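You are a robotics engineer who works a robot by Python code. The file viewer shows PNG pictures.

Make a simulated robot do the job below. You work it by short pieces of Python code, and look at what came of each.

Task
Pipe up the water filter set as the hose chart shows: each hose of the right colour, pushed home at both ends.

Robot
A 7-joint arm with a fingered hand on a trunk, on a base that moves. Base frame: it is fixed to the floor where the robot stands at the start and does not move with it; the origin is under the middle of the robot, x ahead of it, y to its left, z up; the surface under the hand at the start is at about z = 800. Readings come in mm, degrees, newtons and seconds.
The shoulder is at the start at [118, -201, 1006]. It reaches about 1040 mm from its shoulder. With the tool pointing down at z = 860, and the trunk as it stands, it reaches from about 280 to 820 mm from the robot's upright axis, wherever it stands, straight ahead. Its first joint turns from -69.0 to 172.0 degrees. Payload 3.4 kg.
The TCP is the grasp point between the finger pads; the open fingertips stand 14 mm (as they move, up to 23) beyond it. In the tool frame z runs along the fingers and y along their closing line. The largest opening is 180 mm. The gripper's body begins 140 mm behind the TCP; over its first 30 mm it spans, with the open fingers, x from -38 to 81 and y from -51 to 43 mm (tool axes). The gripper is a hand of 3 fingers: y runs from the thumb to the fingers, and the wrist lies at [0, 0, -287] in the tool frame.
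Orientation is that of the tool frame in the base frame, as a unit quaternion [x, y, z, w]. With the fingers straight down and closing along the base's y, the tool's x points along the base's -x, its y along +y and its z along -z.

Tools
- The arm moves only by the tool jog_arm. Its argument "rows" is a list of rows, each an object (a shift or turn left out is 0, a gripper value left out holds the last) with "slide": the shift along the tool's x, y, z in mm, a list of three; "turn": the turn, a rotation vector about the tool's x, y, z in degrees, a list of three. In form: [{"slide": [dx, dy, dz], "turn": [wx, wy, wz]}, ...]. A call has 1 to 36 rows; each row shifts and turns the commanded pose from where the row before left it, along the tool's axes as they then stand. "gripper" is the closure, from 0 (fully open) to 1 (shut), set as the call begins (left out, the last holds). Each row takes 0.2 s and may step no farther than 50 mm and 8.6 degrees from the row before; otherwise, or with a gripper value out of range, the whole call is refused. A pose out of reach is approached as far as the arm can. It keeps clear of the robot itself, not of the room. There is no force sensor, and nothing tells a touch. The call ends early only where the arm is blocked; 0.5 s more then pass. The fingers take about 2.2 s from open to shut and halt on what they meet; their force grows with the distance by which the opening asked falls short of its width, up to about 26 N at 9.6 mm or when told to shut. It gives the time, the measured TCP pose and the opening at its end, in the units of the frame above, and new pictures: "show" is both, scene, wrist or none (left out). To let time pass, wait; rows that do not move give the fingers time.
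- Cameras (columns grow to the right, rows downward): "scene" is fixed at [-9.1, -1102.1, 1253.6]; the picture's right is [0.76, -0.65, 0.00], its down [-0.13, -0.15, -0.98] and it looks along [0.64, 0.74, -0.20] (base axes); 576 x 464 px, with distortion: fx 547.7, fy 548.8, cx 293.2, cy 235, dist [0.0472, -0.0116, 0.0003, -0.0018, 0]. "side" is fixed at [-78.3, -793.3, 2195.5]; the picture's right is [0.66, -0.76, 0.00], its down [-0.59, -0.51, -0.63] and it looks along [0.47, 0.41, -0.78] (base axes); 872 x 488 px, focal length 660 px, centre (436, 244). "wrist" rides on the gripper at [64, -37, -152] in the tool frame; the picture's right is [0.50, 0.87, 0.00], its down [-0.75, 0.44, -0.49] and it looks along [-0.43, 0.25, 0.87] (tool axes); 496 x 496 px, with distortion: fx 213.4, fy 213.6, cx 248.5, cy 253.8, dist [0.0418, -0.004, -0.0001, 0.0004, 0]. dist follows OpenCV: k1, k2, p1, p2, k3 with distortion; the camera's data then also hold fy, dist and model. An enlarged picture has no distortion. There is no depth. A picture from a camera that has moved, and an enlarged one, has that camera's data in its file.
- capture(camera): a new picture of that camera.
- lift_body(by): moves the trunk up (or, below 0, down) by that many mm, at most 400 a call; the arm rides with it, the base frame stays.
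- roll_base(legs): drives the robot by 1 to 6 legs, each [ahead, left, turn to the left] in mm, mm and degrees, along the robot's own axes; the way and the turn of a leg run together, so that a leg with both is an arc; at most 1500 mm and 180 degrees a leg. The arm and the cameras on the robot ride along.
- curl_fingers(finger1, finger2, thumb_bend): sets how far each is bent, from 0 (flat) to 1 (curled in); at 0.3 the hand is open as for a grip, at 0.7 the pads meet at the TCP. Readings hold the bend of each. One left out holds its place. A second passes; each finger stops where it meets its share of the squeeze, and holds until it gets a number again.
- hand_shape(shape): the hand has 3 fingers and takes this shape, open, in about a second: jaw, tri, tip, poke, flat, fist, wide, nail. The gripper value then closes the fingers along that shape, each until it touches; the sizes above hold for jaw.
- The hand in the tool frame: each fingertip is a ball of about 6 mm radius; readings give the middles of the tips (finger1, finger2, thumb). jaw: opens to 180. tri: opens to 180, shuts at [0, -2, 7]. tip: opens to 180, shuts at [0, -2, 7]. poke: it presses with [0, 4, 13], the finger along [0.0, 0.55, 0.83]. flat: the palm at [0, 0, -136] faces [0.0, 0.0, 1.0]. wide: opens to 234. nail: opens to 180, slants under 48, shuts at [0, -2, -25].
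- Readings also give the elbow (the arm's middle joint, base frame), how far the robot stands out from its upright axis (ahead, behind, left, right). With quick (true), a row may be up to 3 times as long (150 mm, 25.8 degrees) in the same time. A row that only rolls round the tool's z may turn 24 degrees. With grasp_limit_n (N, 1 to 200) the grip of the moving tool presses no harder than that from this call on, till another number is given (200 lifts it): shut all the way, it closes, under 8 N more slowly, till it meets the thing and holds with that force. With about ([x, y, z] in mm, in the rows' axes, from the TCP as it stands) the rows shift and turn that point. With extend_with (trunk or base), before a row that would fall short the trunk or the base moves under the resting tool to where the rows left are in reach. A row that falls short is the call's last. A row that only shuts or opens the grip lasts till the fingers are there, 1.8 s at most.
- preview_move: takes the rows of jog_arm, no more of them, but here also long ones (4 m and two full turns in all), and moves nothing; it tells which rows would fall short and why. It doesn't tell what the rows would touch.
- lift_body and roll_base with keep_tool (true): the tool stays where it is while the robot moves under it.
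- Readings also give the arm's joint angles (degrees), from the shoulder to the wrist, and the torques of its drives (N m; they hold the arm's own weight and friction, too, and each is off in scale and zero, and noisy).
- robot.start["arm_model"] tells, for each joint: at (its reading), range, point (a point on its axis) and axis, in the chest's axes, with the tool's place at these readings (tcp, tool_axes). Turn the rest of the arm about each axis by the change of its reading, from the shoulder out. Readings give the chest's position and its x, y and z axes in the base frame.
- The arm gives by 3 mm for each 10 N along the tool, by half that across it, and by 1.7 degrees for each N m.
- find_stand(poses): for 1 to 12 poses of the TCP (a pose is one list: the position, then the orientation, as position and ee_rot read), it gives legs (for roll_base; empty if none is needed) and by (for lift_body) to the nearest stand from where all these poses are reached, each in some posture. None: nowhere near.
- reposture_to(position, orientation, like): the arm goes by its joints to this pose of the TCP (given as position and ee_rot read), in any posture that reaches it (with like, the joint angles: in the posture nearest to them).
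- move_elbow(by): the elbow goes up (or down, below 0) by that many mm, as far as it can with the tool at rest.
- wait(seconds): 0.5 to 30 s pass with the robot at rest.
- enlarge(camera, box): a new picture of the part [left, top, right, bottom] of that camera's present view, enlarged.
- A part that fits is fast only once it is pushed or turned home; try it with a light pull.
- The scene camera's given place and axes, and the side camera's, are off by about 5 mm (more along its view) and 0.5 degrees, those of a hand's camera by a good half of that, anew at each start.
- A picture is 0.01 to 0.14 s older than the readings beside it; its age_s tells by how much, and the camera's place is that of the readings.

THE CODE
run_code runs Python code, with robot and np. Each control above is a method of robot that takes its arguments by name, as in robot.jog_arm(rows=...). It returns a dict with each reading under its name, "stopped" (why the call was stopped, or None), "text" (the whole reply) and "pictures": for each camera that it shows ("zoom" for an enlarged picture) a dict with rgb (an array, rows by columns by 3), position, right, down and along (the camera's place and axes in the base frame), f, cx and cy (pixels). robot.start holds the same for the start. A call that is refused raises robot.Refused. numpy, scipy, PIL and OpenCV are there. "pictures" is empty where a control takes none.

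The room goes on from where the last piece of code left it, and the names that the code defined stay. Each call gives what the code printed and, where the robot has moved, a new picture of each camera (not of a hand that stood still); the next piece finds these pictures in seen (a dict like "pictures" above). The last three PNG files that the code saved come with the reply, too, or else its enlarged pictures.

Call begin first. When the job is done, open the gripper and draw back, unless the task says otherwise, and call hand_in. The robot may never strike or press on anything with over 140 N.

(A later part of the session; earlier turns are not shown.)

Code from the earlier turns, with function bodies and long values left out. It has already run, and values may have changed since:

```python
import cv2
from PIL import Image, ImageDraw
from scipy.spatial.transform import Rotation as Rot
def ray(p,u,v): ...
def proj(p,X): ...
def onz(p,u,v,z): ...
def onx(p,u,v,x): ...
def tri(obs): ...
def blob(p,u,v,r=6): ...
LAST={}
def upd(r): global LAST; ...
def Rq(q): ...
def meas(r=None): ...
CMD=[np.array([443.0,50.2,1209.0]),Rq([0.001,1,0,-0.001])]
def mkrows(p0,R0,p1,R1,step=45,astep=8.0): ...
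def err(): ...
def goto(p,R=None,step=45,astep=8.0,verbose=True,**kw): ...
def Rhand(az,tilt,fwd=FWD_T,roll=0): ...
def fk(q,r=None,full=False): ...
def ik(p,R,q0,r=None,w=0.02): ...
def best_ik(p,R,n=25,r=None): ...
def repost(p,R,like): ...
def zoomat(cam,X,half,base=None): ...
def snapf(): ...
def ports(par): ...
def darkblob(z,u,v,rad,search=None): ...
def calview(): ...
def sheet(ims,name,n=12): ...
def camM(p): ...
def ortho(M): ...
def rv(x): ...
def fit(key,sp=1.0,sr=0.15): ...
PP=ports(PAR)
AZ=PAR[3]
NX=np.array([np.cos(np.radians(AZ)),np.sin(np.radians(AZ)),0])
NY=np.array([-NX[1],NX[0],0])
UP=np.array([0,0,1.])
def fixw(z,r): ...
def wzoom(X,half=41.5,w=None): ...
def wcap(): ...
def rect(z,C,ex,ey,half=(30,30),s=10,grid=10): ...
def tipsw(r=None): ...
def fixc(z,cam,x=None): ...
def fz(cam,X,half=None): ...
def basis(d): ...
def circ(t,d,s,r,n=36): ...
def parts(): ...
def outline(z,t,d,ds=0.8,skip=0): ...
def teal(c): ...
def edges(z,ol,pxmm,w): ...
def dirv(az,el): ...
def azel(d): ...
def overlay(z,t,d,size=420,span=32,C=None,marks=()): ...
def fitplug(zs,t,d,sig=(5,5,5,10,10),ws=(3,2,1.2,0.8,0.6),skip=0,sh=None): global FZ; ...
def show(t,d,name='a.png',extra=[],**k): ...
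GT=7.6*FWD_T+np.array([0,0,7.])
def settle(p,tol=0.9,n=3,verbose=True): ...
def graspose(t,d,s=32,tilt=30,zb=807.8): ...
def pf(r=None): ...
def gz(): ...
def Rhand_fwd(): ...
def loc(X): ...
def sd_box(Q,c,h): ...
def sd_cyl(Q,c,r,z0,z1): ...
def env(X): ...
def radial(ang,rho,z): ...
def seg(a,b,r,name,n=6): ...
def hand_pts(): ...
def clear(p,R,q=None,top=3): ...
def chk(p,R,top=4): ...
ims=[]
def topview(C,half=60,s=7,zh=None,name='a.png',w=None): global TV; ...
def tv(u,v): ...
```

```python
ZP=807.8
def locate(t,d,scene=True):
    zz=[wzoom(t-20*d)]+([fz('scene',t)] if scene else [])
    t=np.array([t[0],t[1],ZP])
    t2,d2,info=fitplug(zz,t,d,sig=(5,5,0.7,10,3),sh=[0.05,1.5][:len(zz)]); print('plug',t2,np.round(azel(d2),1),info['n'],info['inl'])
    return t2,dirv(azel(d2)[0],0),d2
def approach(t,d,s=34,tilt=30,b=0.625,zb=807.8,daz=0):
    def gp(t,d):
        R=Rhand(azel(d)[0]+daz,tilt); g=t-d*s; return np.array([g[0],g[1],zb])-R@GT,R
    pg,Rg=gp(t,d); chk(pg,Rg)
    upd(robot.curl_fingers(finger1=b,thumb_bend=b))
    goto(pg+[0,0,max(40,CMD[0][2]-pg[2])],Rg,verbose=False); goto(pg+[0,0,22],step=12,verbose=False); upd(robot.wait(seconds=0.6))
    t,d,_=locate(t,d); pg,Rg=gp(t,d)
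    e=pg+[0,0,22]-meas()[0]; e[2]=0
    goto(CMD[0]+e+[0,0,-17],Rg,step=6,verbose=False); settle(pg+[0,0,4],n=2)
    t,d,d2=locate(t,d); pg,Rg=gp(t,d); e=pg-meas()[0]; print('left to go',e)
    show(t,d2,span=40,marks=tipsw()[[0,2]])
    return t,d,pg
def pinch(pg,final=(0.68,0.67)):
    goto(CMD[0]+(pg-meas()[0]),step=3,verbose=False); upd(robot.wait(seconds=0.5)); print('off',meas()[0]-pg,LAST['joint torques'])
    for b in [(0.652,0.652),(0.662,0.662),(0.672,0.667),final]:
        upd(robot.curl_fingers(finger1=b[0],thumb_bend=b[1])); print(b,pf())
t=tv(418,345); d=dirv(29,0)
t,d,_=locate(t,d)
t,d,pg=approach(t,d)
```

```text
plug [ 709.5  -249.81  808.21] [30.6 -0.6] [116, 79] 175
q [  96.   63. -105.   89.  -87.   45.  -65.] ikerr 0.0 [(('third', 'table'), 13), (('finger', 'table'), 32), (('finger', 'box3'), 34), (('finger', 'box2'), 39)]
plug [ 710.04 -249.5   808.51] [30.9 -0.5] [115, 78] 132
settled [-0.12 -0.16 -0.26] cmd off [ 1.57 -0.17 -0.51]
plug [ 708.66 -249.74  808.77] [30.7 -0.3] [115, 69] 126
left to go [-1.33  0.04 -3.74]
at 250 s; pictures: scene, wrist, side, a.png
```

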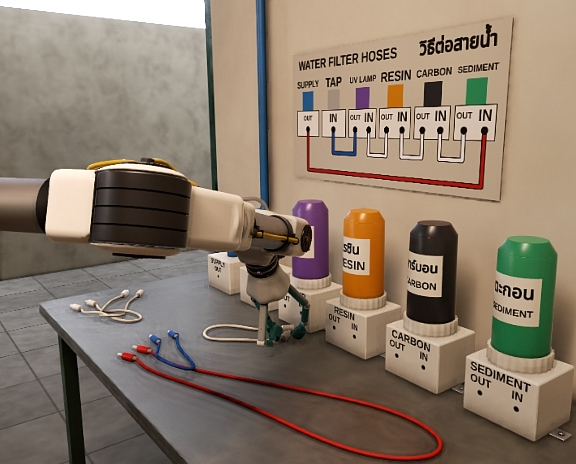

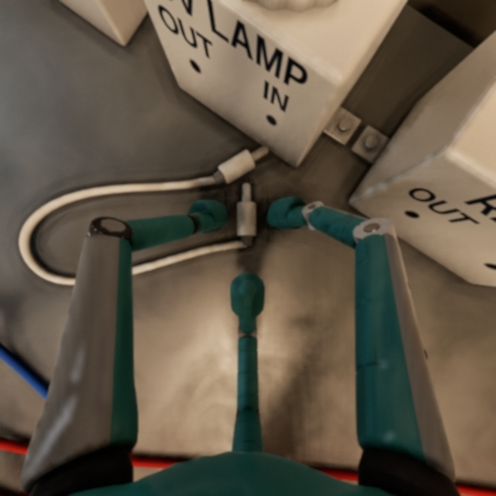

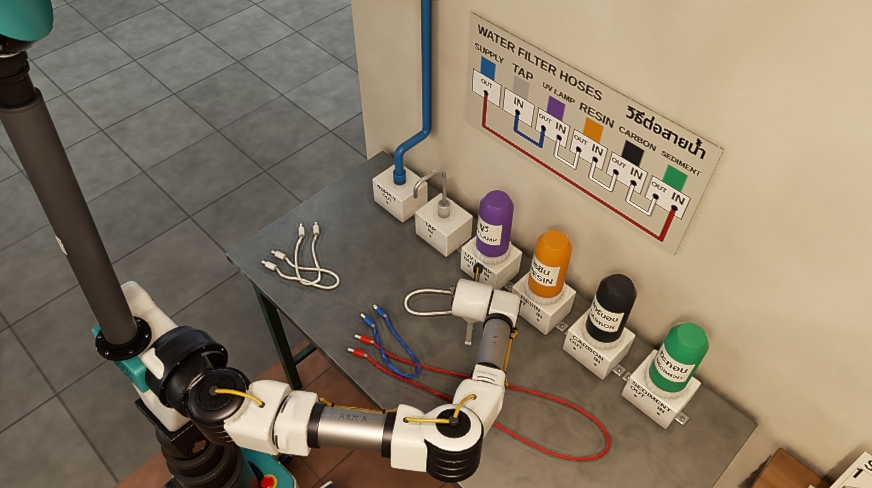

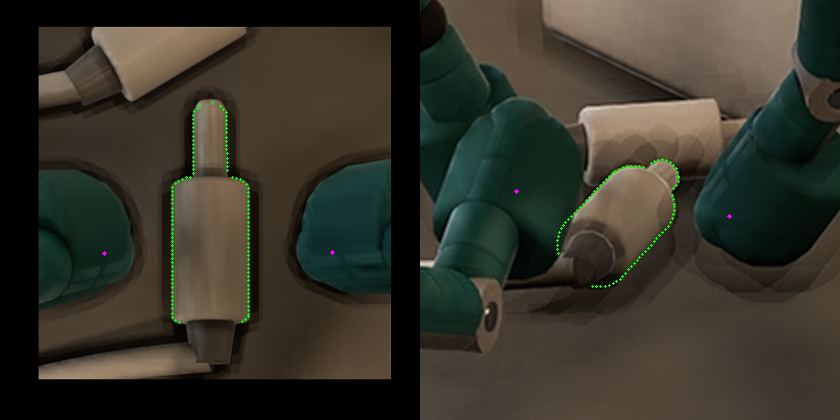

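```python
def pose_for(port,gap,s=34,tilt=30,roll=0,dz=0,az=None):
    R=Rhand(AZ if az is None else az,tilt,roll=roll); return PP[port]-NX*(gap+s)+[0,0,dz]-R@GT,R
pinch(pg); ims=[gz()['rgb']]
goto(CMD[0]+[-12,-8,15],step=8,verbose=False)
p,R=pose_for('reo',45); chk(p,R); goto(p,R,step=15,astep=5)
p,R=pose_for('reo',15); goto(p,R,step=10); upd(robot.wait(seconds=0.5)); print(pf(),LAST['t'])
ZW=wzoom(PP['reo']-NX*22); ZS=fz('scene',PP['reo']-NX*30); ZD=fz('side',PP['reo']-NX*30)
sheet(ims+[ZW['rgb'],ZS['rgb'],ZD['rgb'][:,150:726]],'a.png',2)
```

```text
off [-0.17 -0.14 -1.46] [17.4, -0.49, 9.63, -0.18, 0.76, -0.43, 0.03]
(0.652, 0.652) bend [0.65, 0.74, 0.65] f1(f,s,z) [ 8.2 16.   7.1] th [  8.9 -15.1   7.1]
(0.662, 0.662) bend [0.65, 0.74, 0.67] f1(f,s,z) [ 5.8 17.1  5.6] th [  7.3 -11.9   7.4]
(0.672, 0.667) bend [0.68, 0.74, 0.64] f1(f,s,z) [5.4 9.1 6. ] th [  9.2 -16.3   6.8]
(0.68, 0.67) bend [0.66, 0.74, 0.68] f1(f,s,z) [ 4.2 14.1  7.1] th [  5.7 -10.3   8.2]
q [ 104.   68. -107.  100. -109.   57.  -17.] ikerr 0.0 [(('third', 'table'), 45), (('finger', 'table'), 63), (('finger', 'box3'), 69), (('finger', 'ring3'), 73)]
at [ 649.24 -352.26  841.59] err [ 0.06 -0.44  0.91] [-0.24  0.1  -0.15] q [106.7, 67.6, -109.1, 100.7, -109.0, 57.1, -16.0]
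at [ 679.17 -354.28  841.59] err [-1.17  1.58 -0.59] [-0.17  0.06 -0.02] q [105.3, 64.2, -108.1, 94.7, -106.8, 55.9, -18.8]
bend [0.68, 0.74, 0.67] f1(f,s,z) [ 6.4 10.5  7.1] th [  7.5 -12.9   8. ] 261.6
at 262 s; pictures: scene, wrist, side, a.png
```

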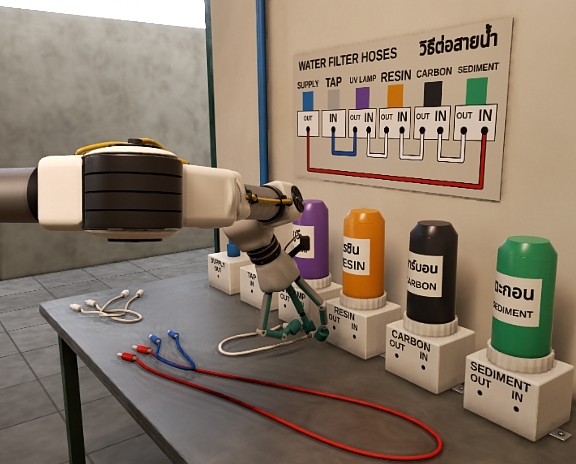

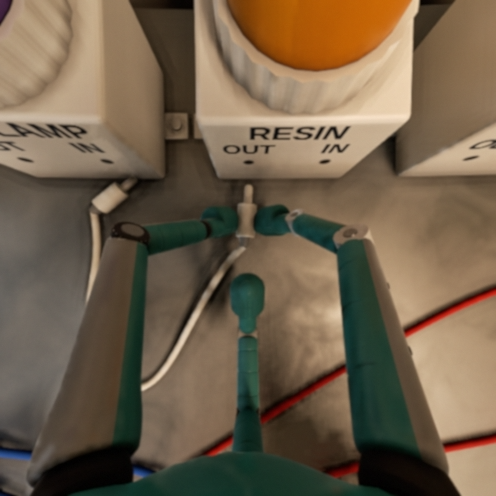

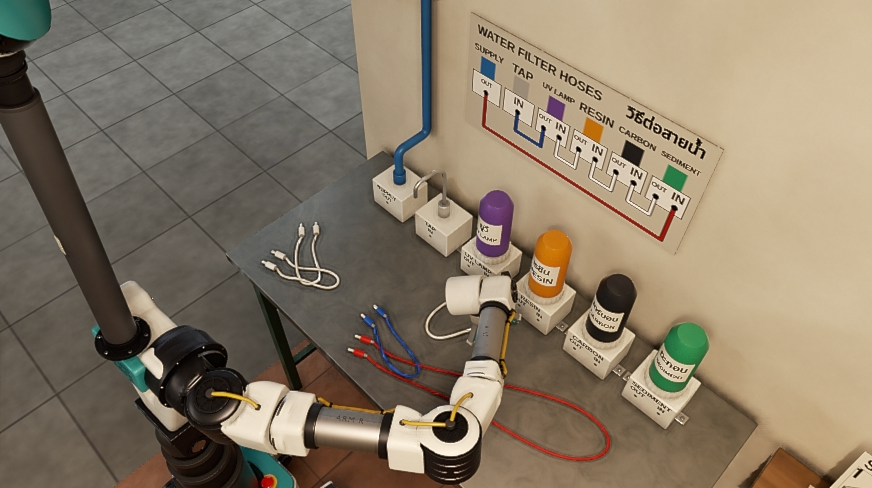

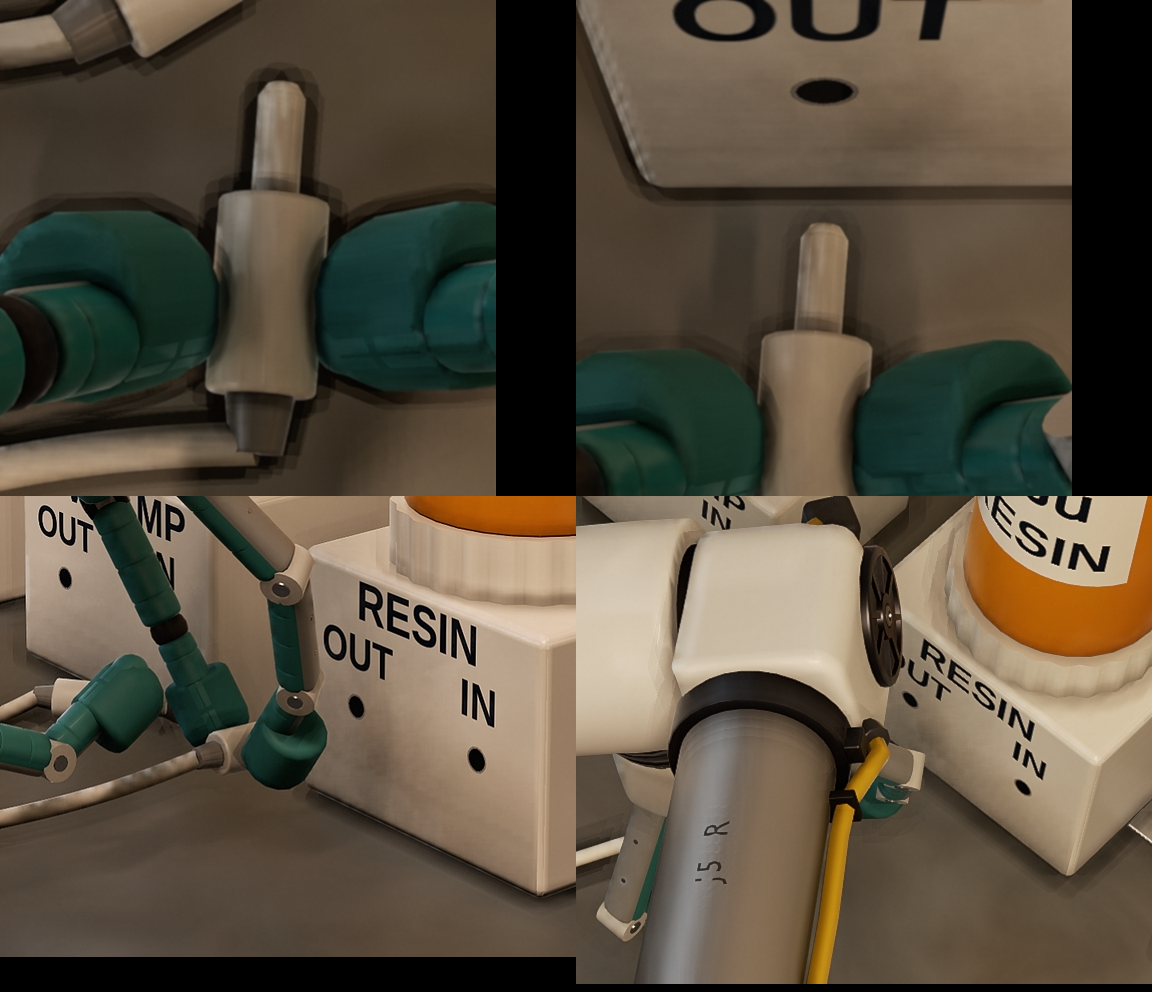

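```python
RB=7.25
def outline(z,t,d,ds=0.6,skip=0):
    a,b=basis(d); B=np.stack([-d,a,b],1); H=[];V=[]
    for pt in parts():
        X=np.vstack([circ(t,d,s,r,48) for s,r in pt]); uv=proj(z,X).astype(np.float32)
        idx=cv2.convexHull(uv,returnPoints=False).ravel(); H.append(uv[idx]); V.append(X[idx])
    pxmm=z['f']/((t-z['position'])@z['along']); out=[]
    zones=z.get('zones',[(0,47.5)])
    for k in (0,1,2):
        h=H[k];c=h.mean(0);acc=0
        for i in range(len(h)):
            j=(i+1)%len(h); e=h[j]-h[i]; L=np.linalg.norm(e)
            if L<1e-6: continue
            n=np.array([e[1],-e[0]])/L
            if n@(h[i]-c)<0: n=-n
            while acc<L:
                w=acc/L; q=h[i]+w*e; X=V[k][i]+w*(V[k][j]-V[k][i]); acc+=ds*pxmm
                if any(cv2.pointPolygonTest(H[m],(float(q[0]),float(q[1])),True)>-0.5*pxmm for m in range(3) if m!=k): continue
                mc=B.T@(X-t)
                if mc[0]<skip or not any(lo-0.01<=mc[0]<=hi for lo,hi in zones): continue
                out.append((mc,n,q))
            acc-=L
    # rims of the end faces that look at the camera, and the ferrule's cone against the rear face
    v=z['position']-t; v/=np.linalg.norm(v)
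    if z.get('rims',True):
        ex=[]
        if v@d<-0.15: ex.append((2,None))
        for k,_ in ex:
            h=H[k];c=h.mean(0);acc=0
            for i in range(len(h)):
                j=(i+1)%len(h); e=h[j]-h[i]; L=np.linalg.norm(e)
                if L<1e-6: continue
                n=np.array([e[1],-e[0]])/L
                if n@(h[i]-c)<0: n=-n
                while acc<L:
                    w=acc/L; q=h[i]+w*e; X=V[k][i]+w*(V[k][j]-V[k][i]); acc+=ds*pxmm; mc=B.T@(X-t)
                    if mc[0]<47.5 and cv2.pointPolygonTest(H[1],(float(q[0]),float(q[1])),True)>0.5*pxmm: out.append((mc,n,q))
                acc-=L
    return out,pxmm
def refhole(z,port,maxs=3.5):
    X=PP[port]; u,v=proj(z,X); pm=z['f']/((X-z['position'])@z['along'])
    b=darkblob(z,u,v,2.6*pm,search=maxs*pm)
    if b is None or b[3]>0.35: print('no hole',b); return z
    o,dr=ray(z,b[0],b[1]); e=(X-o)-dr*((X-o)@dr); z=dict(z); z['position']=z['position']+e
    z['holeshift']=e; z['holeax']=b[2]/pm; return z
def rel(t,port): e=t-PP[port]; return np.array([e@NX,e@NY,e[2]])
def held_guess(s=34):
    p,R=meas(); d=Rhand_fwd(); return p+R@GT+d*s,d
zw=refhole(ZW,'reo'); zs=refhole(ZS,'reo'); print(zw.get('holeshift'),zw.get('holeax'),zs.get('holeshift'),zs.get('holeax'))
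zw['zones']=[(0,17.5),(40.5,47.5)]; zs['zones']=[(0,17.5),(38,47.5)]
t0,d0=held_guess(); print(rel(t0,'reo'))
t,d,info=fitplug([zw,zs],t0,d0,sig=(3,3,3,8,8),sh=[0.05,0.1]); print(rel(t,'reo'),azel(d),info)
show(t,d,size=700,span=32,marks=[PP['reo']])
```

```text
[ 0.94 -0.07  0.41] [1.59 3.81] [-0.06  0.11  0.1 ] [2.4  3.87]
[-16.26   1.27  -0.6 ]
[-17.76  -0.01  -0.38] (np.float64(-8.322642843505271), np.float64(3.4482801782385235)) {'n': [71, 50], 'inl': 106, 'shift': array([-0.,  0.,  0.,  0.]), 'sd': array([0.13, 0.11, 0.34, 0.4 , 0.48])}
at 262 s; pictures: a.png
```

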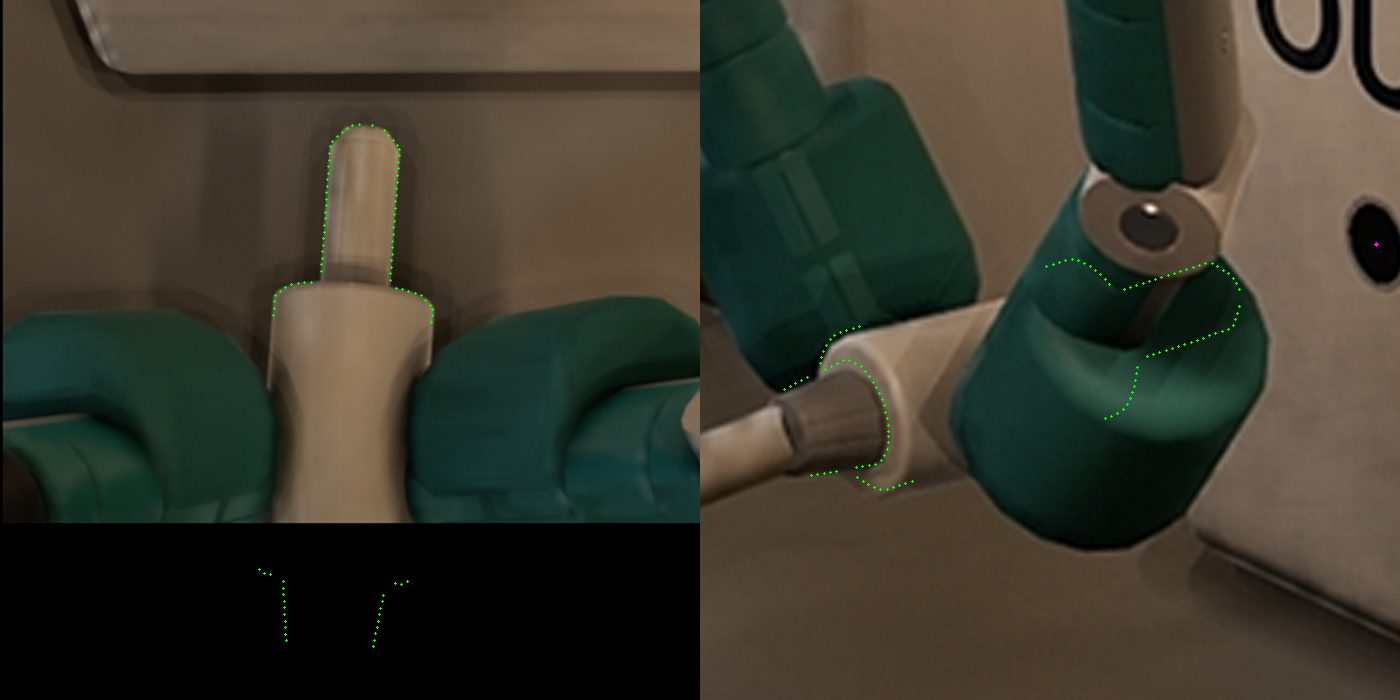

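```python
def inhand(port,t0=None,d0=None,vis=False,zs_zones=[(37,47.5)],sig=(3,3,3,8,8),name='a.png',doshow=True):
    if t0 is None: t0,d0=held_guess()
    w=wcap(); zh=refhole(wzoom(PP[port]-NX*8,w=w),port); zw=wzoom(t0-d0*24,w=w)
    if 'holeshift' in zh: zw['position']=zh['position']
    zs=fz('scene',PP[port]-NX*25)
    zw['zones']=[(0,17.5),(40.5,47.5)]; zs['zones']=zs_zones
    t,d,info=fitplug([zw,zs],t0,d0,sig=sig,sh=[0.05,0.1])
    print('tip n,l,z',rel(t,port),'yaw,pitch',np.round([azel(d)[0]-AZ,azel(d)[1]],1),'n',info['n'],info['inl'],'sd',info['sd'],'holeshift',zh.get('holeshift'))
    if doshow: sheet([overlay(z,t,d,size=600,span=32,marks=[PP[port]]) for z in FZ]+[cv2.resize(zh['rgb'],(600,600))],name,3)
    global HS; HS=zh.get('holeshift',np.zeros(3))
    return t,d
t,d=inhand('reo')
```

```text
tip n,l,z [-17.78   0.02  -0.32] yaw,pitch [-4.1  3.7] n [97, 48] 119 sd [0.14 0.09 0.69 0.23 0.92] holeshift [ 0.94 -0.07  0.41]
at 262 s; pictures: a.png
```

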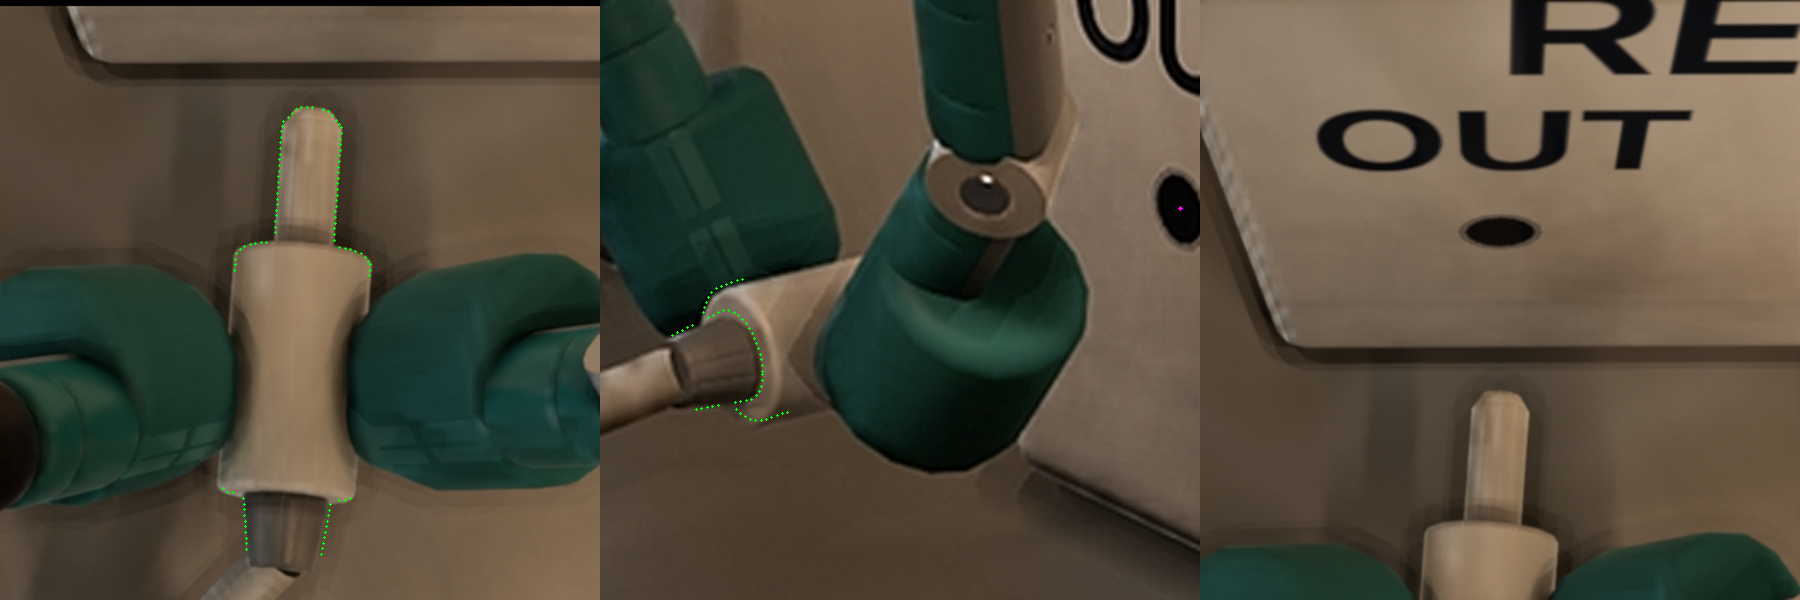

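```python
def align(port,t,d,gap,rot=True,dz=0,gain=1.0,step=6):
    """move so the tip stands gap mm before the hole, optionally squared up"""
    p,R=meas(); p=p+HS
    Q=Rot.align_vectors([NX],[d])[0].as_matrix() if rot else np.eye(3)
    tn=PP[port]-NX*gap+[0,0,dz]
    pn=tn+Q@(p-t)
    loc_t,loc_d=R.T@(t-p),R.T@d
    goto(CMD[0]+gain*(pn-p),Q@CMD[1],step=step,astep=3,verbose=False); upd(robot.wait(seconds=0.5))
    p,R=meas(); return p+HS+R@loc_t,R@loc_d
t0,d0=align('reo',t,dirv(azel(d)[0],3.0),5,dz=0.3)
t,d=inhand('reo',t0,d0)
t0,d0=align('reo',t,d,1.5,rot=False,dz=0.3)
t,d=inhand('reo',t0,d0); print(pf(),LAST['t'],LAST['joint torques'])
```

```text
tip n,l,z [-5.33 -1.3   0.93] yaw,pitch [-0.1  1.6] n [98, 49] 120 sd [0.12 0.09 0.71 0.2  0.94] holeshift [1.5  0.82 0.46]
no hole (np.float64(239.12580513137357), np.float64(191.72125745156322), array([11.85, 36.27]), np.float64(0.35971387959099455))
tip n,l,z [-2.06  1.77 -0.51] yaw,pitch [0.4 0.9] n [96, 48] 115 sd [0.13 0.09 0.83 0.2  1.11] holeshift None
bend [0.68, 0.74, 0.67] f1(f,s,z) [ 6.4 10.5  7.1] th [  7.5 -12.9   8. ] 264.6 [18.77, -1.23, 9.13, -0.52, 0.63, -0.41, 0.02]
at 265 s; pictures: scene, wrist, side, a.png
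```

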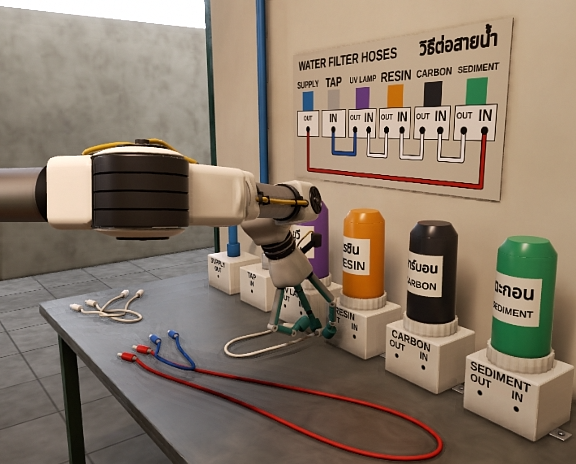

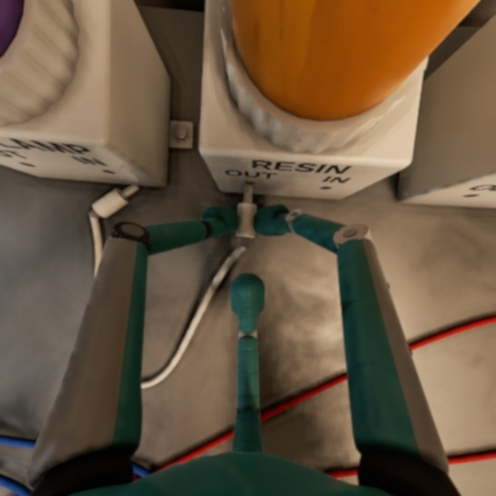

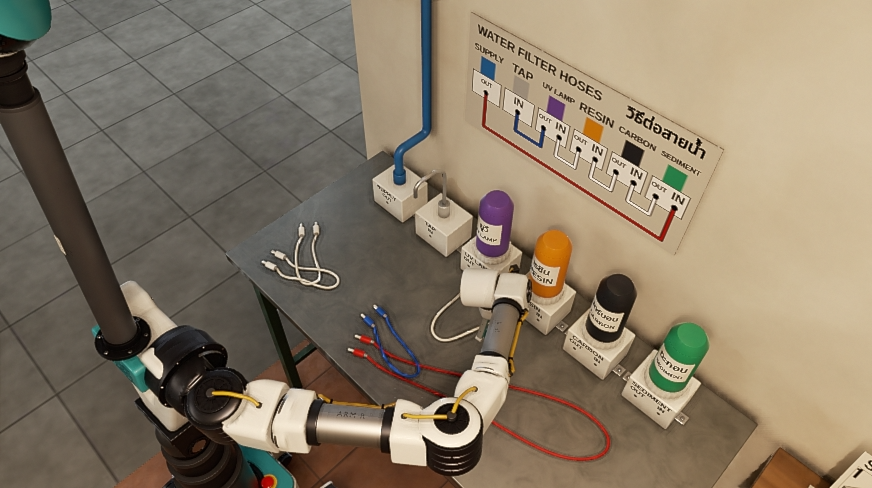

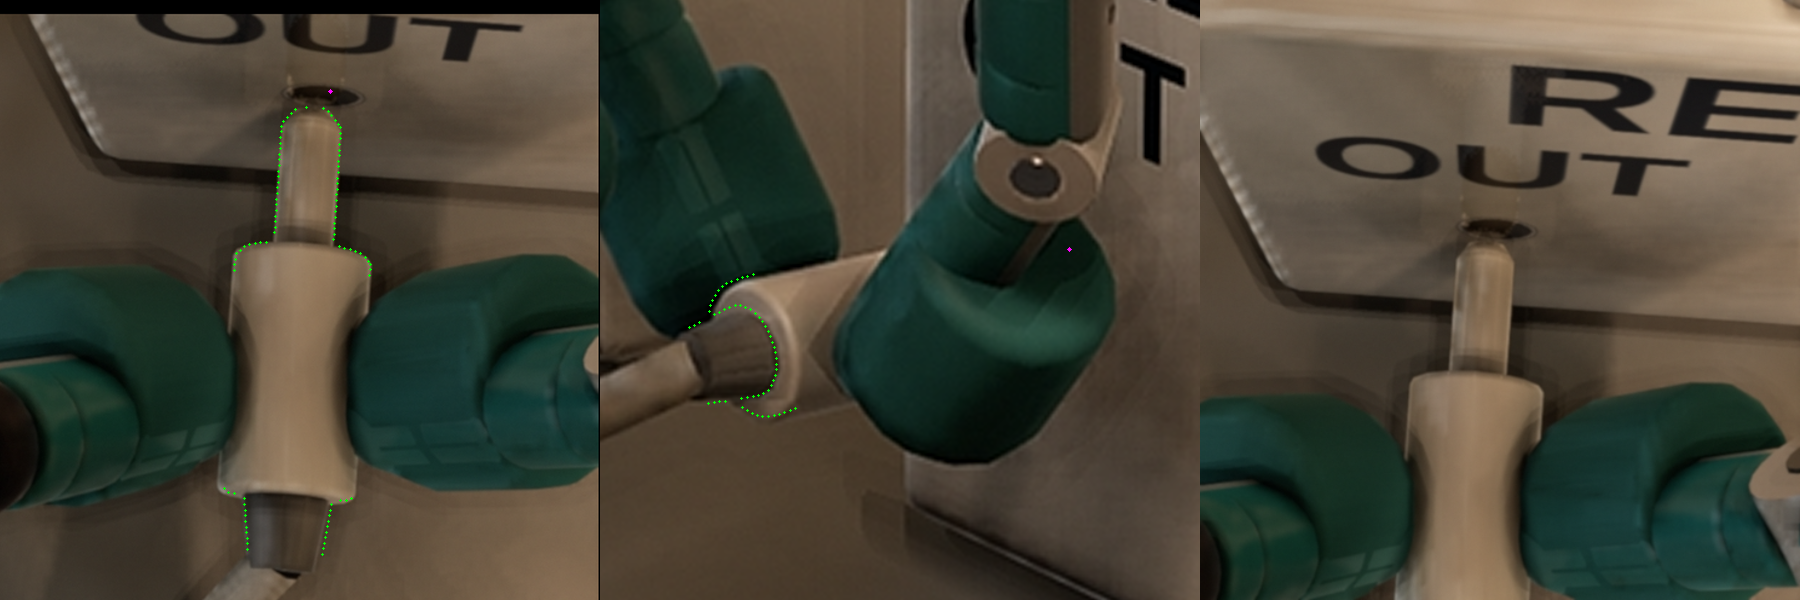

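```python
def refhole(z,port,maxs=3.5,thr=0.55):
    X=PP[port]; u,v=proj(z,X); pm=z['f']/((X-z['position'])@z['along'])
    b=darkblob(z,u,v,2.6*pm,search=maxs*pm)
    if b is None or b[3]>thr or not 3.2<b[2][1]/pm<4.8: print('no hole',b and (b[2]/pm,b[3])); return z
    o,dr=ray(z,b[0],b[1]); e=(X-o)-dr*((X-o)@dr); z=dict(z); z['position']=z['position']+e
    z['holeshift']=e; z['holeax']=b[2]/pm; return z
def nudge(n=0,l=0,z=0,wait=0.5,step=3):
    goto(CMD[0]+NX*n+NY*l+UP*z,step=step,verbose=False)
    if wait: upd(robot.wait(seconds=wait))
def jac(q):
    p0,R0=fk(q); J=np.zeros((3,7))
    for i in range(7):
        dq=np.array(q,float); dq[i]+=0.1; J[:,i]=(fk(dq)[0]-p0)/np.radians(0.1)/1000
    return J
def force(tq0):
    J=jac(LAST['joint angles']); dt=np.array(LAST['joint torques'])-tq0
    W=np.diag(1/np.array([0.8,0.8,0.4,0.5,0.2,0.2,0.1]))
    F=np.linalg.lstsq(W@J.T,W@dt,rcond=None)[0]; return np.array([F@NX,F@NY,F[2]]).round(1)
def look(port):
    return [wzoom(PP[port]-NX*18)['rgb'],fz('scene',PP[port]-NX*25)['rgb'][:,40:536]]
nudge(l=-1.2); t,d=inhand('reo',t-NY*1.2,d,doshow=False)
tq0=np.array(LAST['joint torques']); ims=[]
for k in range(2):
    nudge(n=4); print(rel(meas()[0],'reo'),rel(CMD[0],'reo'),force(tq0),pf()); ims+=look('reo')
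sheet(ims,'a.png',2)
```

```text
tip n,l,z [-1.58 -0.79  2.23] yaw,pitch [-0.   3.4] n [94, 50] 112 sd [0.13 0.09 0.78 0.2  1.04] holeshift [0.58 0.06 0.16]
[-40.34  -2.47   4.87] [-38.27  -2.93   4.42] [ 1.4 -0.5  1. ] bend [0.68, 0.74, 0.67] f1(f,s,z) [ 5.1 10.2  7.8] th [  6.6 -12.5   8.2]
[-35.61  -1.35   4.77] [-34.27  -2.93   4.42] [-0.7 -0.4  1.3] bend [0.68, 0.74, 0.67] f1(f,s,z) [6.3 9.7 7. ] th [  7.  -11.1   7.6]
at 269 s; pictures: scene, wrist, side, a.png
```

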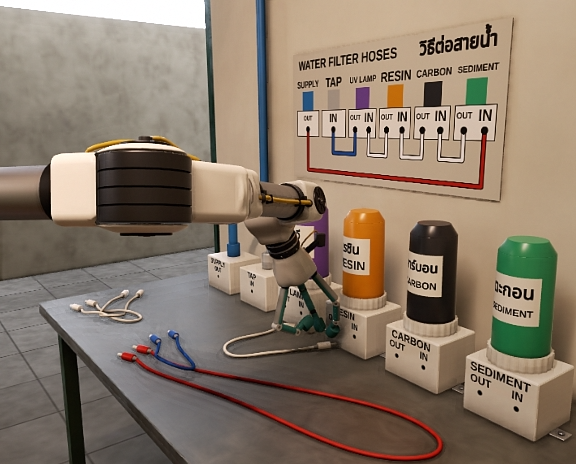

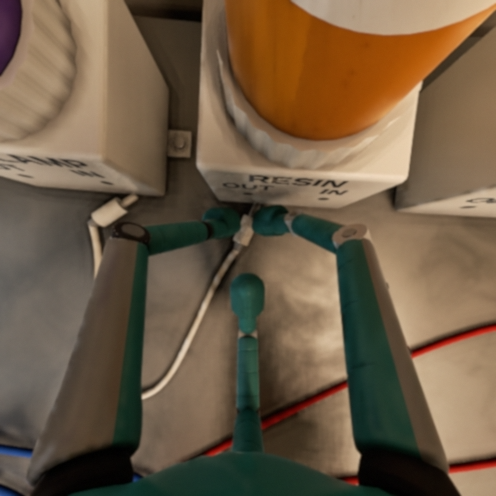

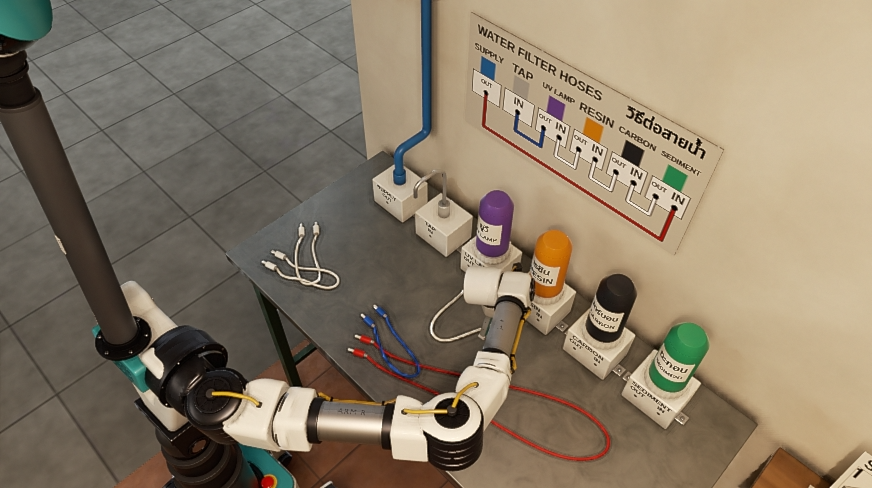

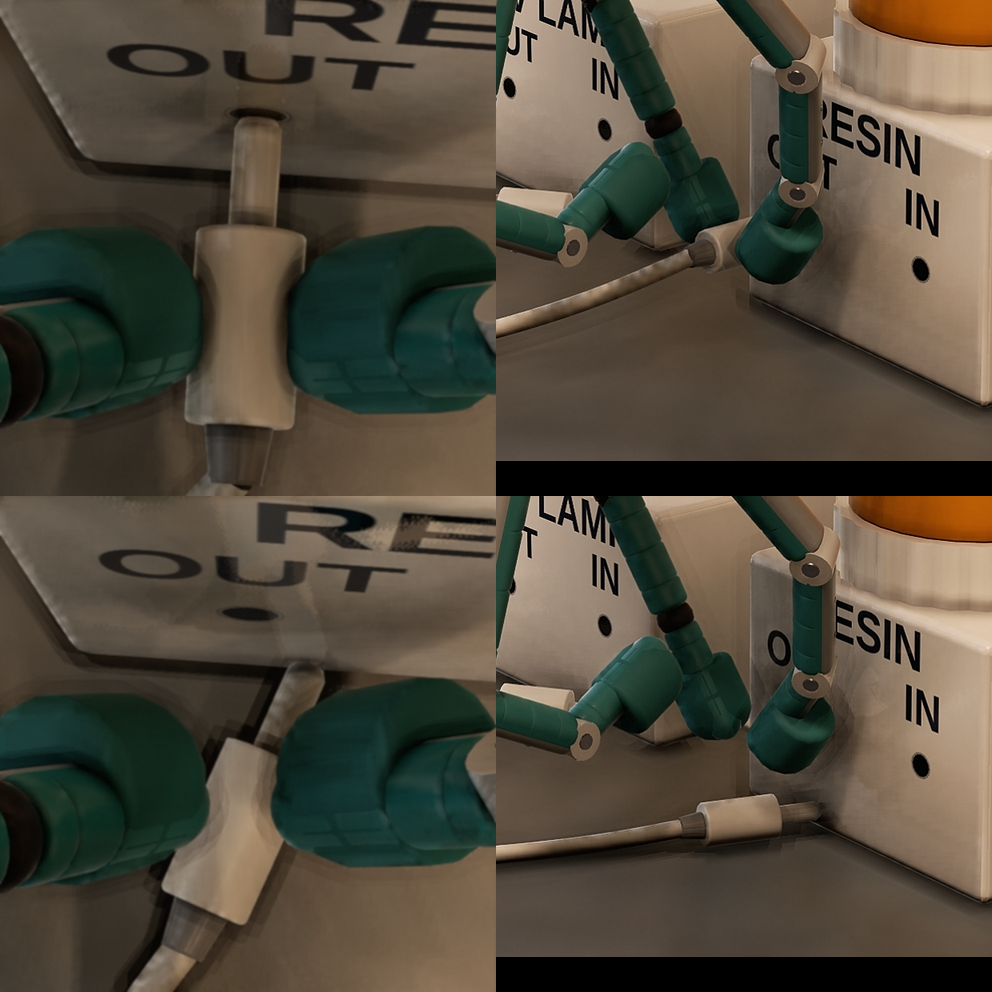

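```python
upd(robot.curl_fingers(finger1=0.6,thumb_bend=0.6))
nudge(n=-15,z=5)
topview([715,-360],half=45,s=8)
```

```text
at 272 s; pictures: scene, wrist, side, a.png
```

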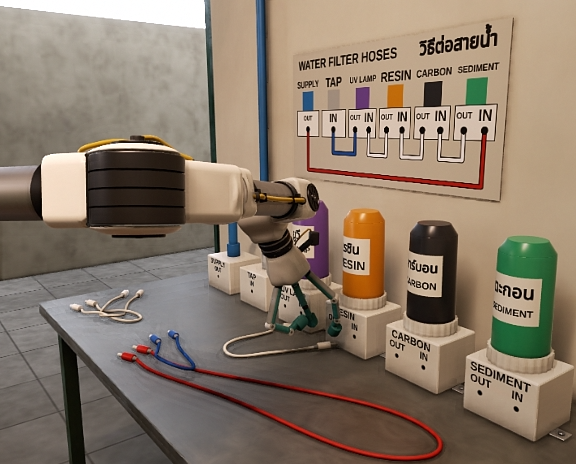

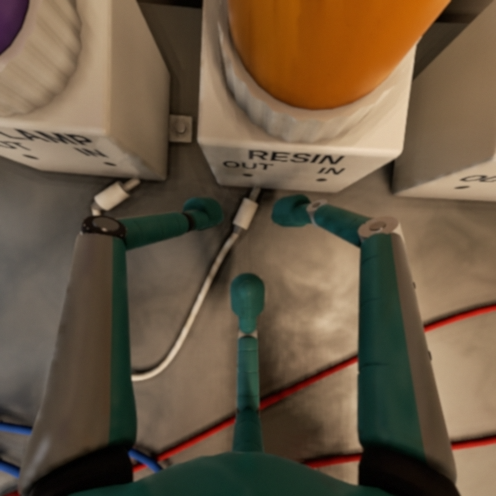

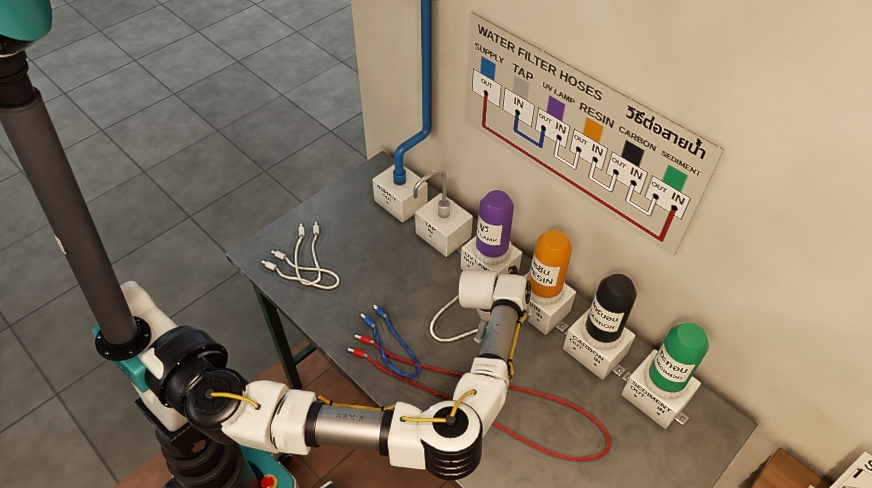

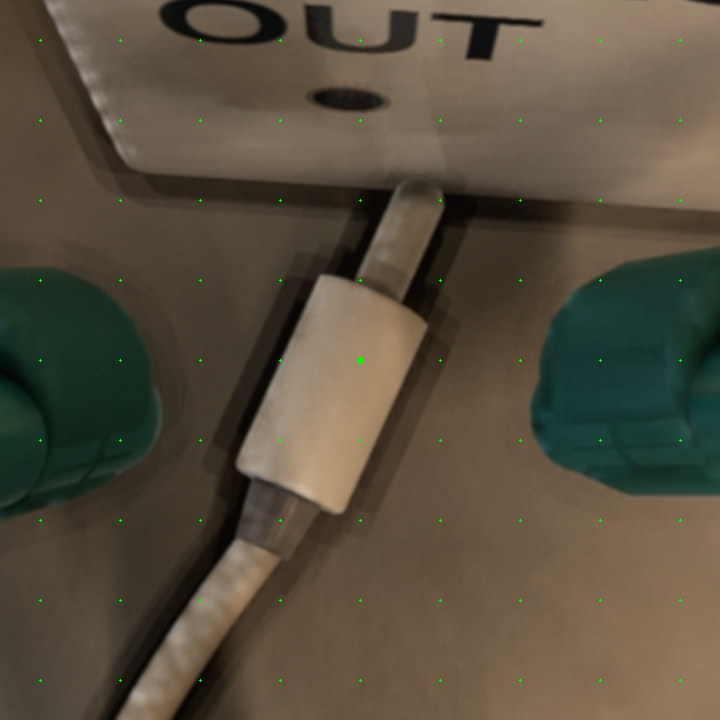

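```python
t,d,_=locate(tv(425,183),dirv(-25,0))
t,d,pg=approach(t,d,s=33,tilt=32,b=0.635,zb=808.5)
goto(CMD[0]+(pg-meas()[0]),step=3,verbose=False); upd(robot.wait(seconds=0.5)); print('off',meas()[0]-pg,LAST['joint torques'])
ims=[]
def two():
    p,R=meas(); g=p+R@GT
    return [gz()['rgb'][:461],fz('scene',g)['rgb'][:,40:536]]
for b in [(0.655,0.655),(0.665,0.665),(0.672,0.672)]:
    upd(robot.curl_fingers(finger1=b[0],thumb_bend=b[1])); upd(robot.wait(seconds=0.5)); print(b,pf(),tipsw()[[0,2],2]); ims+=two()
goto(CMD[0]-d*45+[0,0,5],step=8); goto(CMD[0]+[0,0,-5]); upd(robot.wait(seconds=0.5)); print(pf(),tipsw()[[0,2],2],LAST['joint torques']); ims+=two()
sheet(ims,'b.png',4)
```

```text
plug [ 736.   -367.86  808.68] [-24.3   0.1] [185, 182] 332
q [ 102.   55. -109.   91. -118.   63.   11.] ikerr 0.0 [(('third', 'table'), 11), (('finger', 'box3'), 13), (('finger', 'box2'), 24), (('finger', 'table'), 33)]
plug [ 735.86 -367.54  809.23] [-24.5   0.5] [192, 134] 275
settled [ 0.11  0.42 -0.81] cmd off [-0.09  0.73 -0.43]
plug [ 736.67 -368.43  808.62] [-24.4   0.1] [192, 102] 262
left to go [ 0.66 -1.43 -3.19]
off [-1.06  0.73  1.19] [20.14, -1.8, 8.77, -0.58, 0.24, -0.14, 0.06]
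(0.655, 0.655) bend [0.65, 0.74, 0.65] f1(f,s,z) [ 8.5 15.7  7.4] th [  9.4 -14.9   6.6] [810.02 811.15]
(0.665, 0.665) bend [0.66, 0.74, 0.66] f1(f,s,z) [ 7.9 13.9  6.9] th [  7.2 -13.1   6.5] [810.14 810.05]
(0.672, 0.672) bend [0.67, 0.74, 0.67] f1(f,s,z) [ 6.6 12.   8.2] th [  6.4 -11.3   8.3] [809.23 809.02]
at [ 656.18 -331.76  815.79] err [-1.18 -1.94 -0.79] [-0.27 -0.37  0.19] q [106.2, 57.3, -112.7, 101.6, -120.7, 65.5, 18.7]
at [ 656.18 -331.76  810.79] err [-1.08 -0.44  0.81] [-0.31 -0.34  0.34] q [105.7, 57.0, -112.7, 101.4, -121.0, 65.3, 19.1]
bend [0.67, 0.74, 0.67] f1(f,s,z) [ 6.6 12.   8.2] th [  6.6 -11.5   6.7] [808.24 809.48] [17.42, -1.43, 8.99, -0.84, 0.31, -0.11, 0.0]
at 288 s; pictures: scene, wrist, side, a.png, b.png
```

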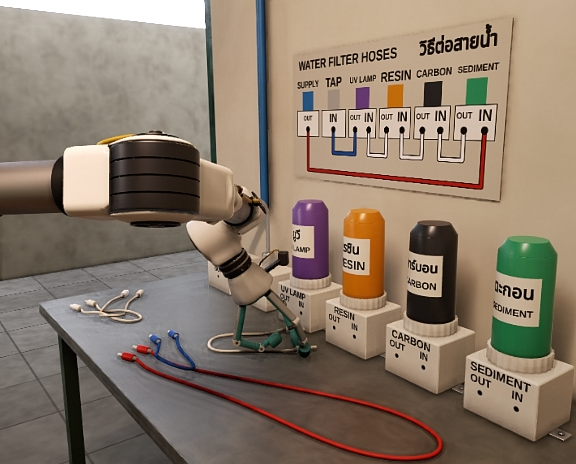

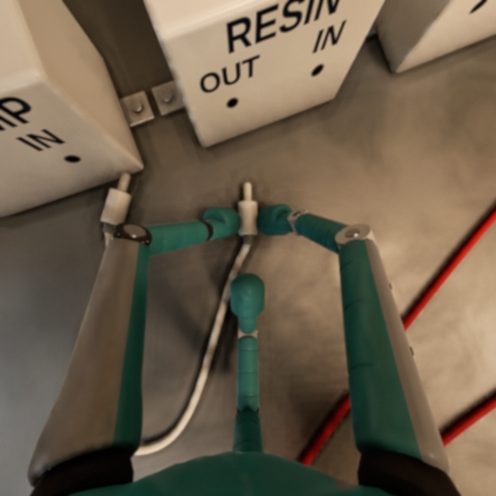

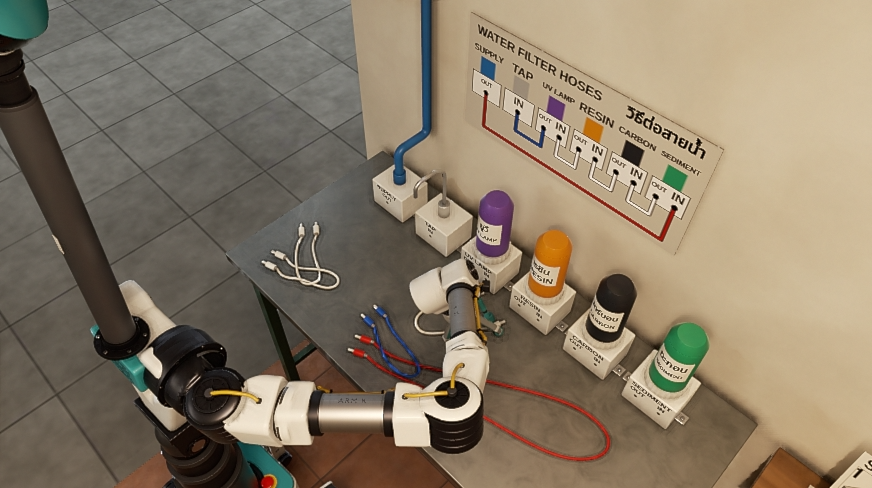

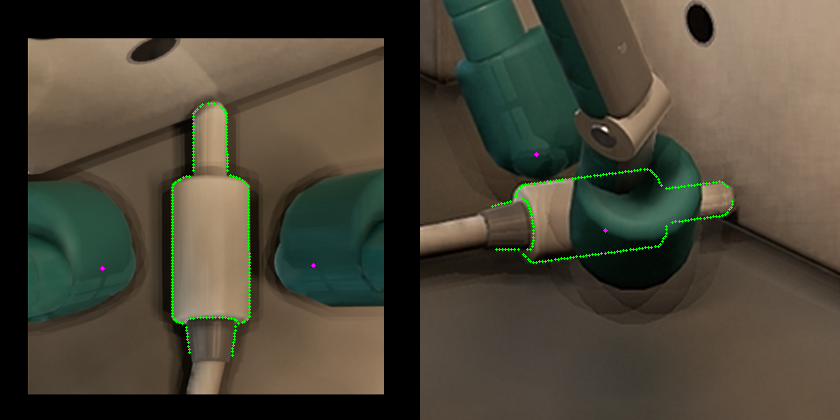

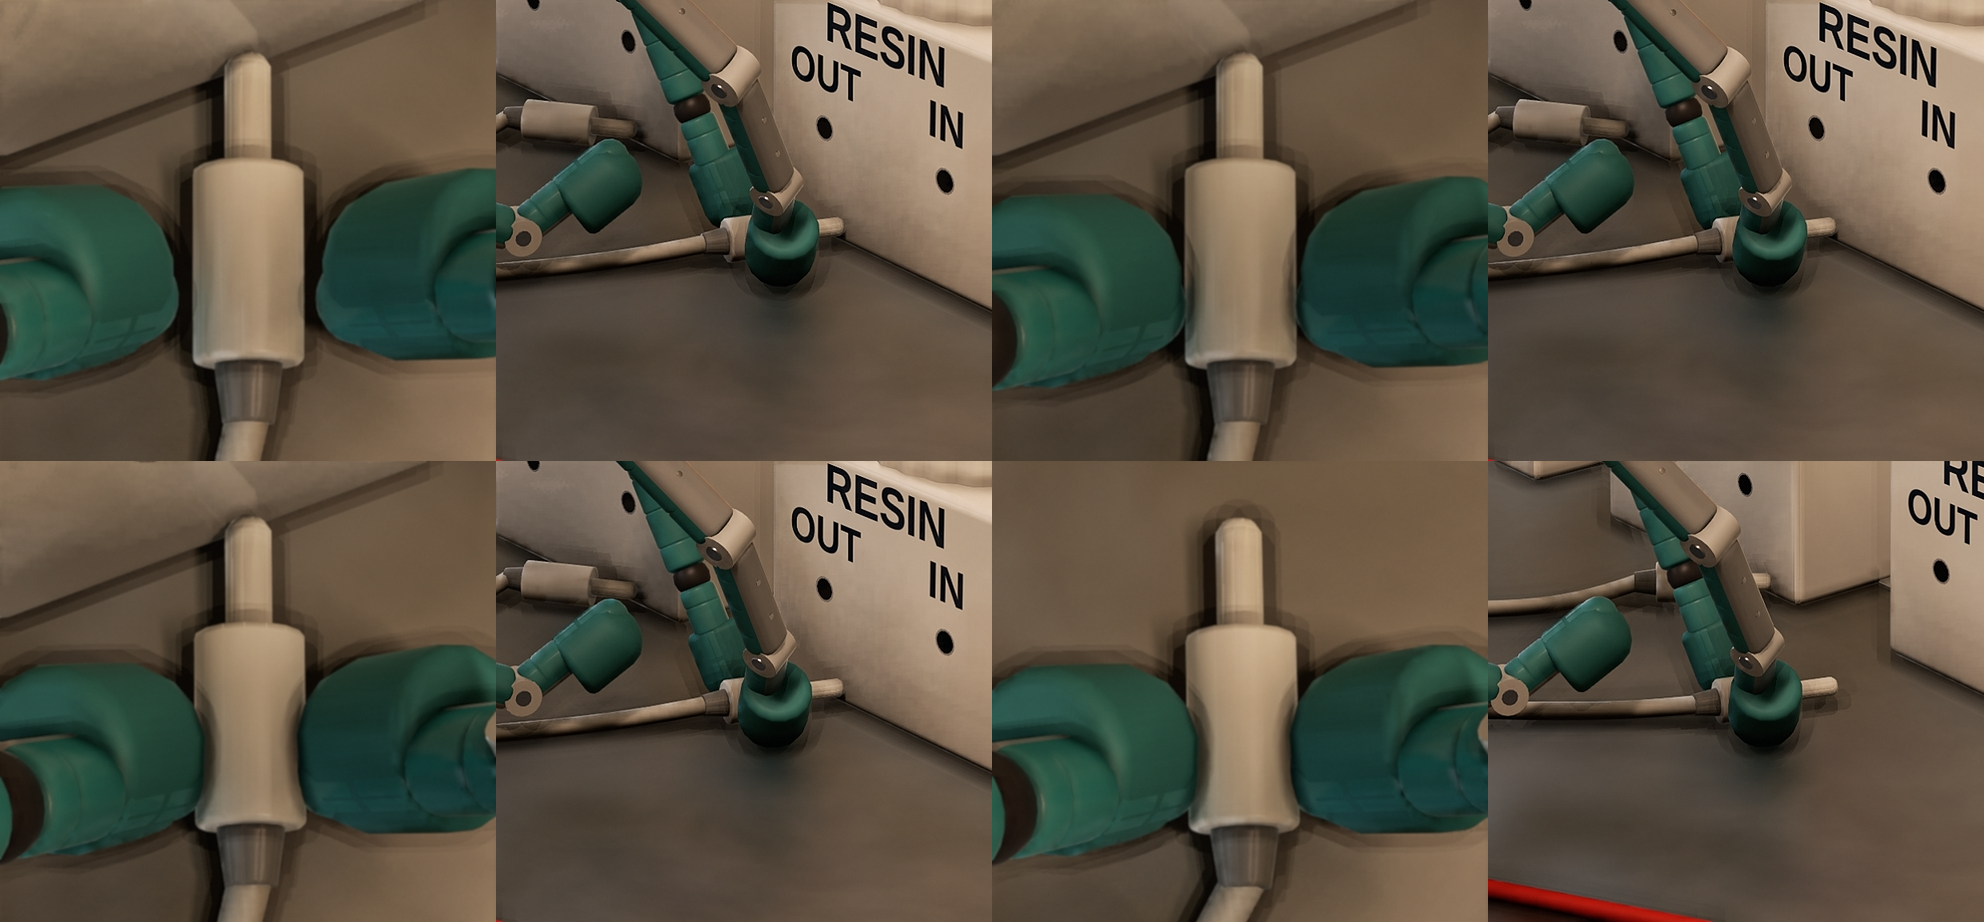

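```python
ims=[]
goto(CMD[0]+[0,0,-2.5]); upd(robot.wait(seconds=0.5)); print(pf(),tipsw()[[0,2],2],LAST['joint torques'])
for b in [(0.68,0.678),(0.688,0.684),(0.696,0.688),(0.705,0.692)]:
    upd(robot.curl_fingers(finger1=b[0],thumb_bend=b[1])); upd(robot.wait(seconds=0.5)); print(b,pf(),tipsw()[[0,2],2],LAST['joint torques']); ims+=two()
    T=np.array(LAST['fingertips']); 
    if np.linalg.norm(T[0]-T[2])<19 or np.linalg.norm((T[0]+T[2])/2-GT)>7: print('halt'); break
sheet(ims,'b.png',4)
```

```text
at [ 656.18 -331.76  808.29] err [-1.08 -0.54  2.81] [-0.19 -0.27  0.1 ] q [105.6, 57.0, -112.7, 101.4, -121.1, 65.2, 19.1]
bend [0.67, 0.74, 0.67] f1(f,s,z) [ 6.6 12.   8.2] th [  6.6 -11.5   6.7] [808.37 809.59] [16.5, -2.37, 6.85, -0.78, 0.47, -0.03, 0.07]
(0.68, 0.678) bend [0.67, 0.74, 0.67] f1(f,s,z) [ 7.4 10.4  7.9] th [  7.1 -12.2   8.8] [807.65 806.72] [16.27, -1.54, 7.79, -0.42, 0.48, -0.24, 0.0]
(0.688, 0.684) bend [0.66, 0.74, 0.68] f1(f,s,z) [ 6.  13.4  8. ] th [ 5.9 -9.8  7.3] [807.32 807.86] [14.97, -0.52, 5.82, 0.19, 0.97, 0.42, 0.05]
(0.696, 0.688) bend [0.66, 0.74, 0.69] f1(f,s,z) [ 5.7 13.6  7.8] th [  6.7 -10.1   9.2] [807.32 806.68] [15.32, -0.36, 6.78, 0.0, 0.79, 0.32, 0.09]
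(0.705, 0.692) bend [0.65, 0.74, 0.68] f1(f,s,z) [ 6.9 14.2  9.1] th [ 5.  -8.4  6.7] [807.99 809.  ] [15.04, -0.07, 6.19, -1.2, 0.4, 0.5, 0.07]
at 295 s; pictures: scene, wrist, side, b.png
```

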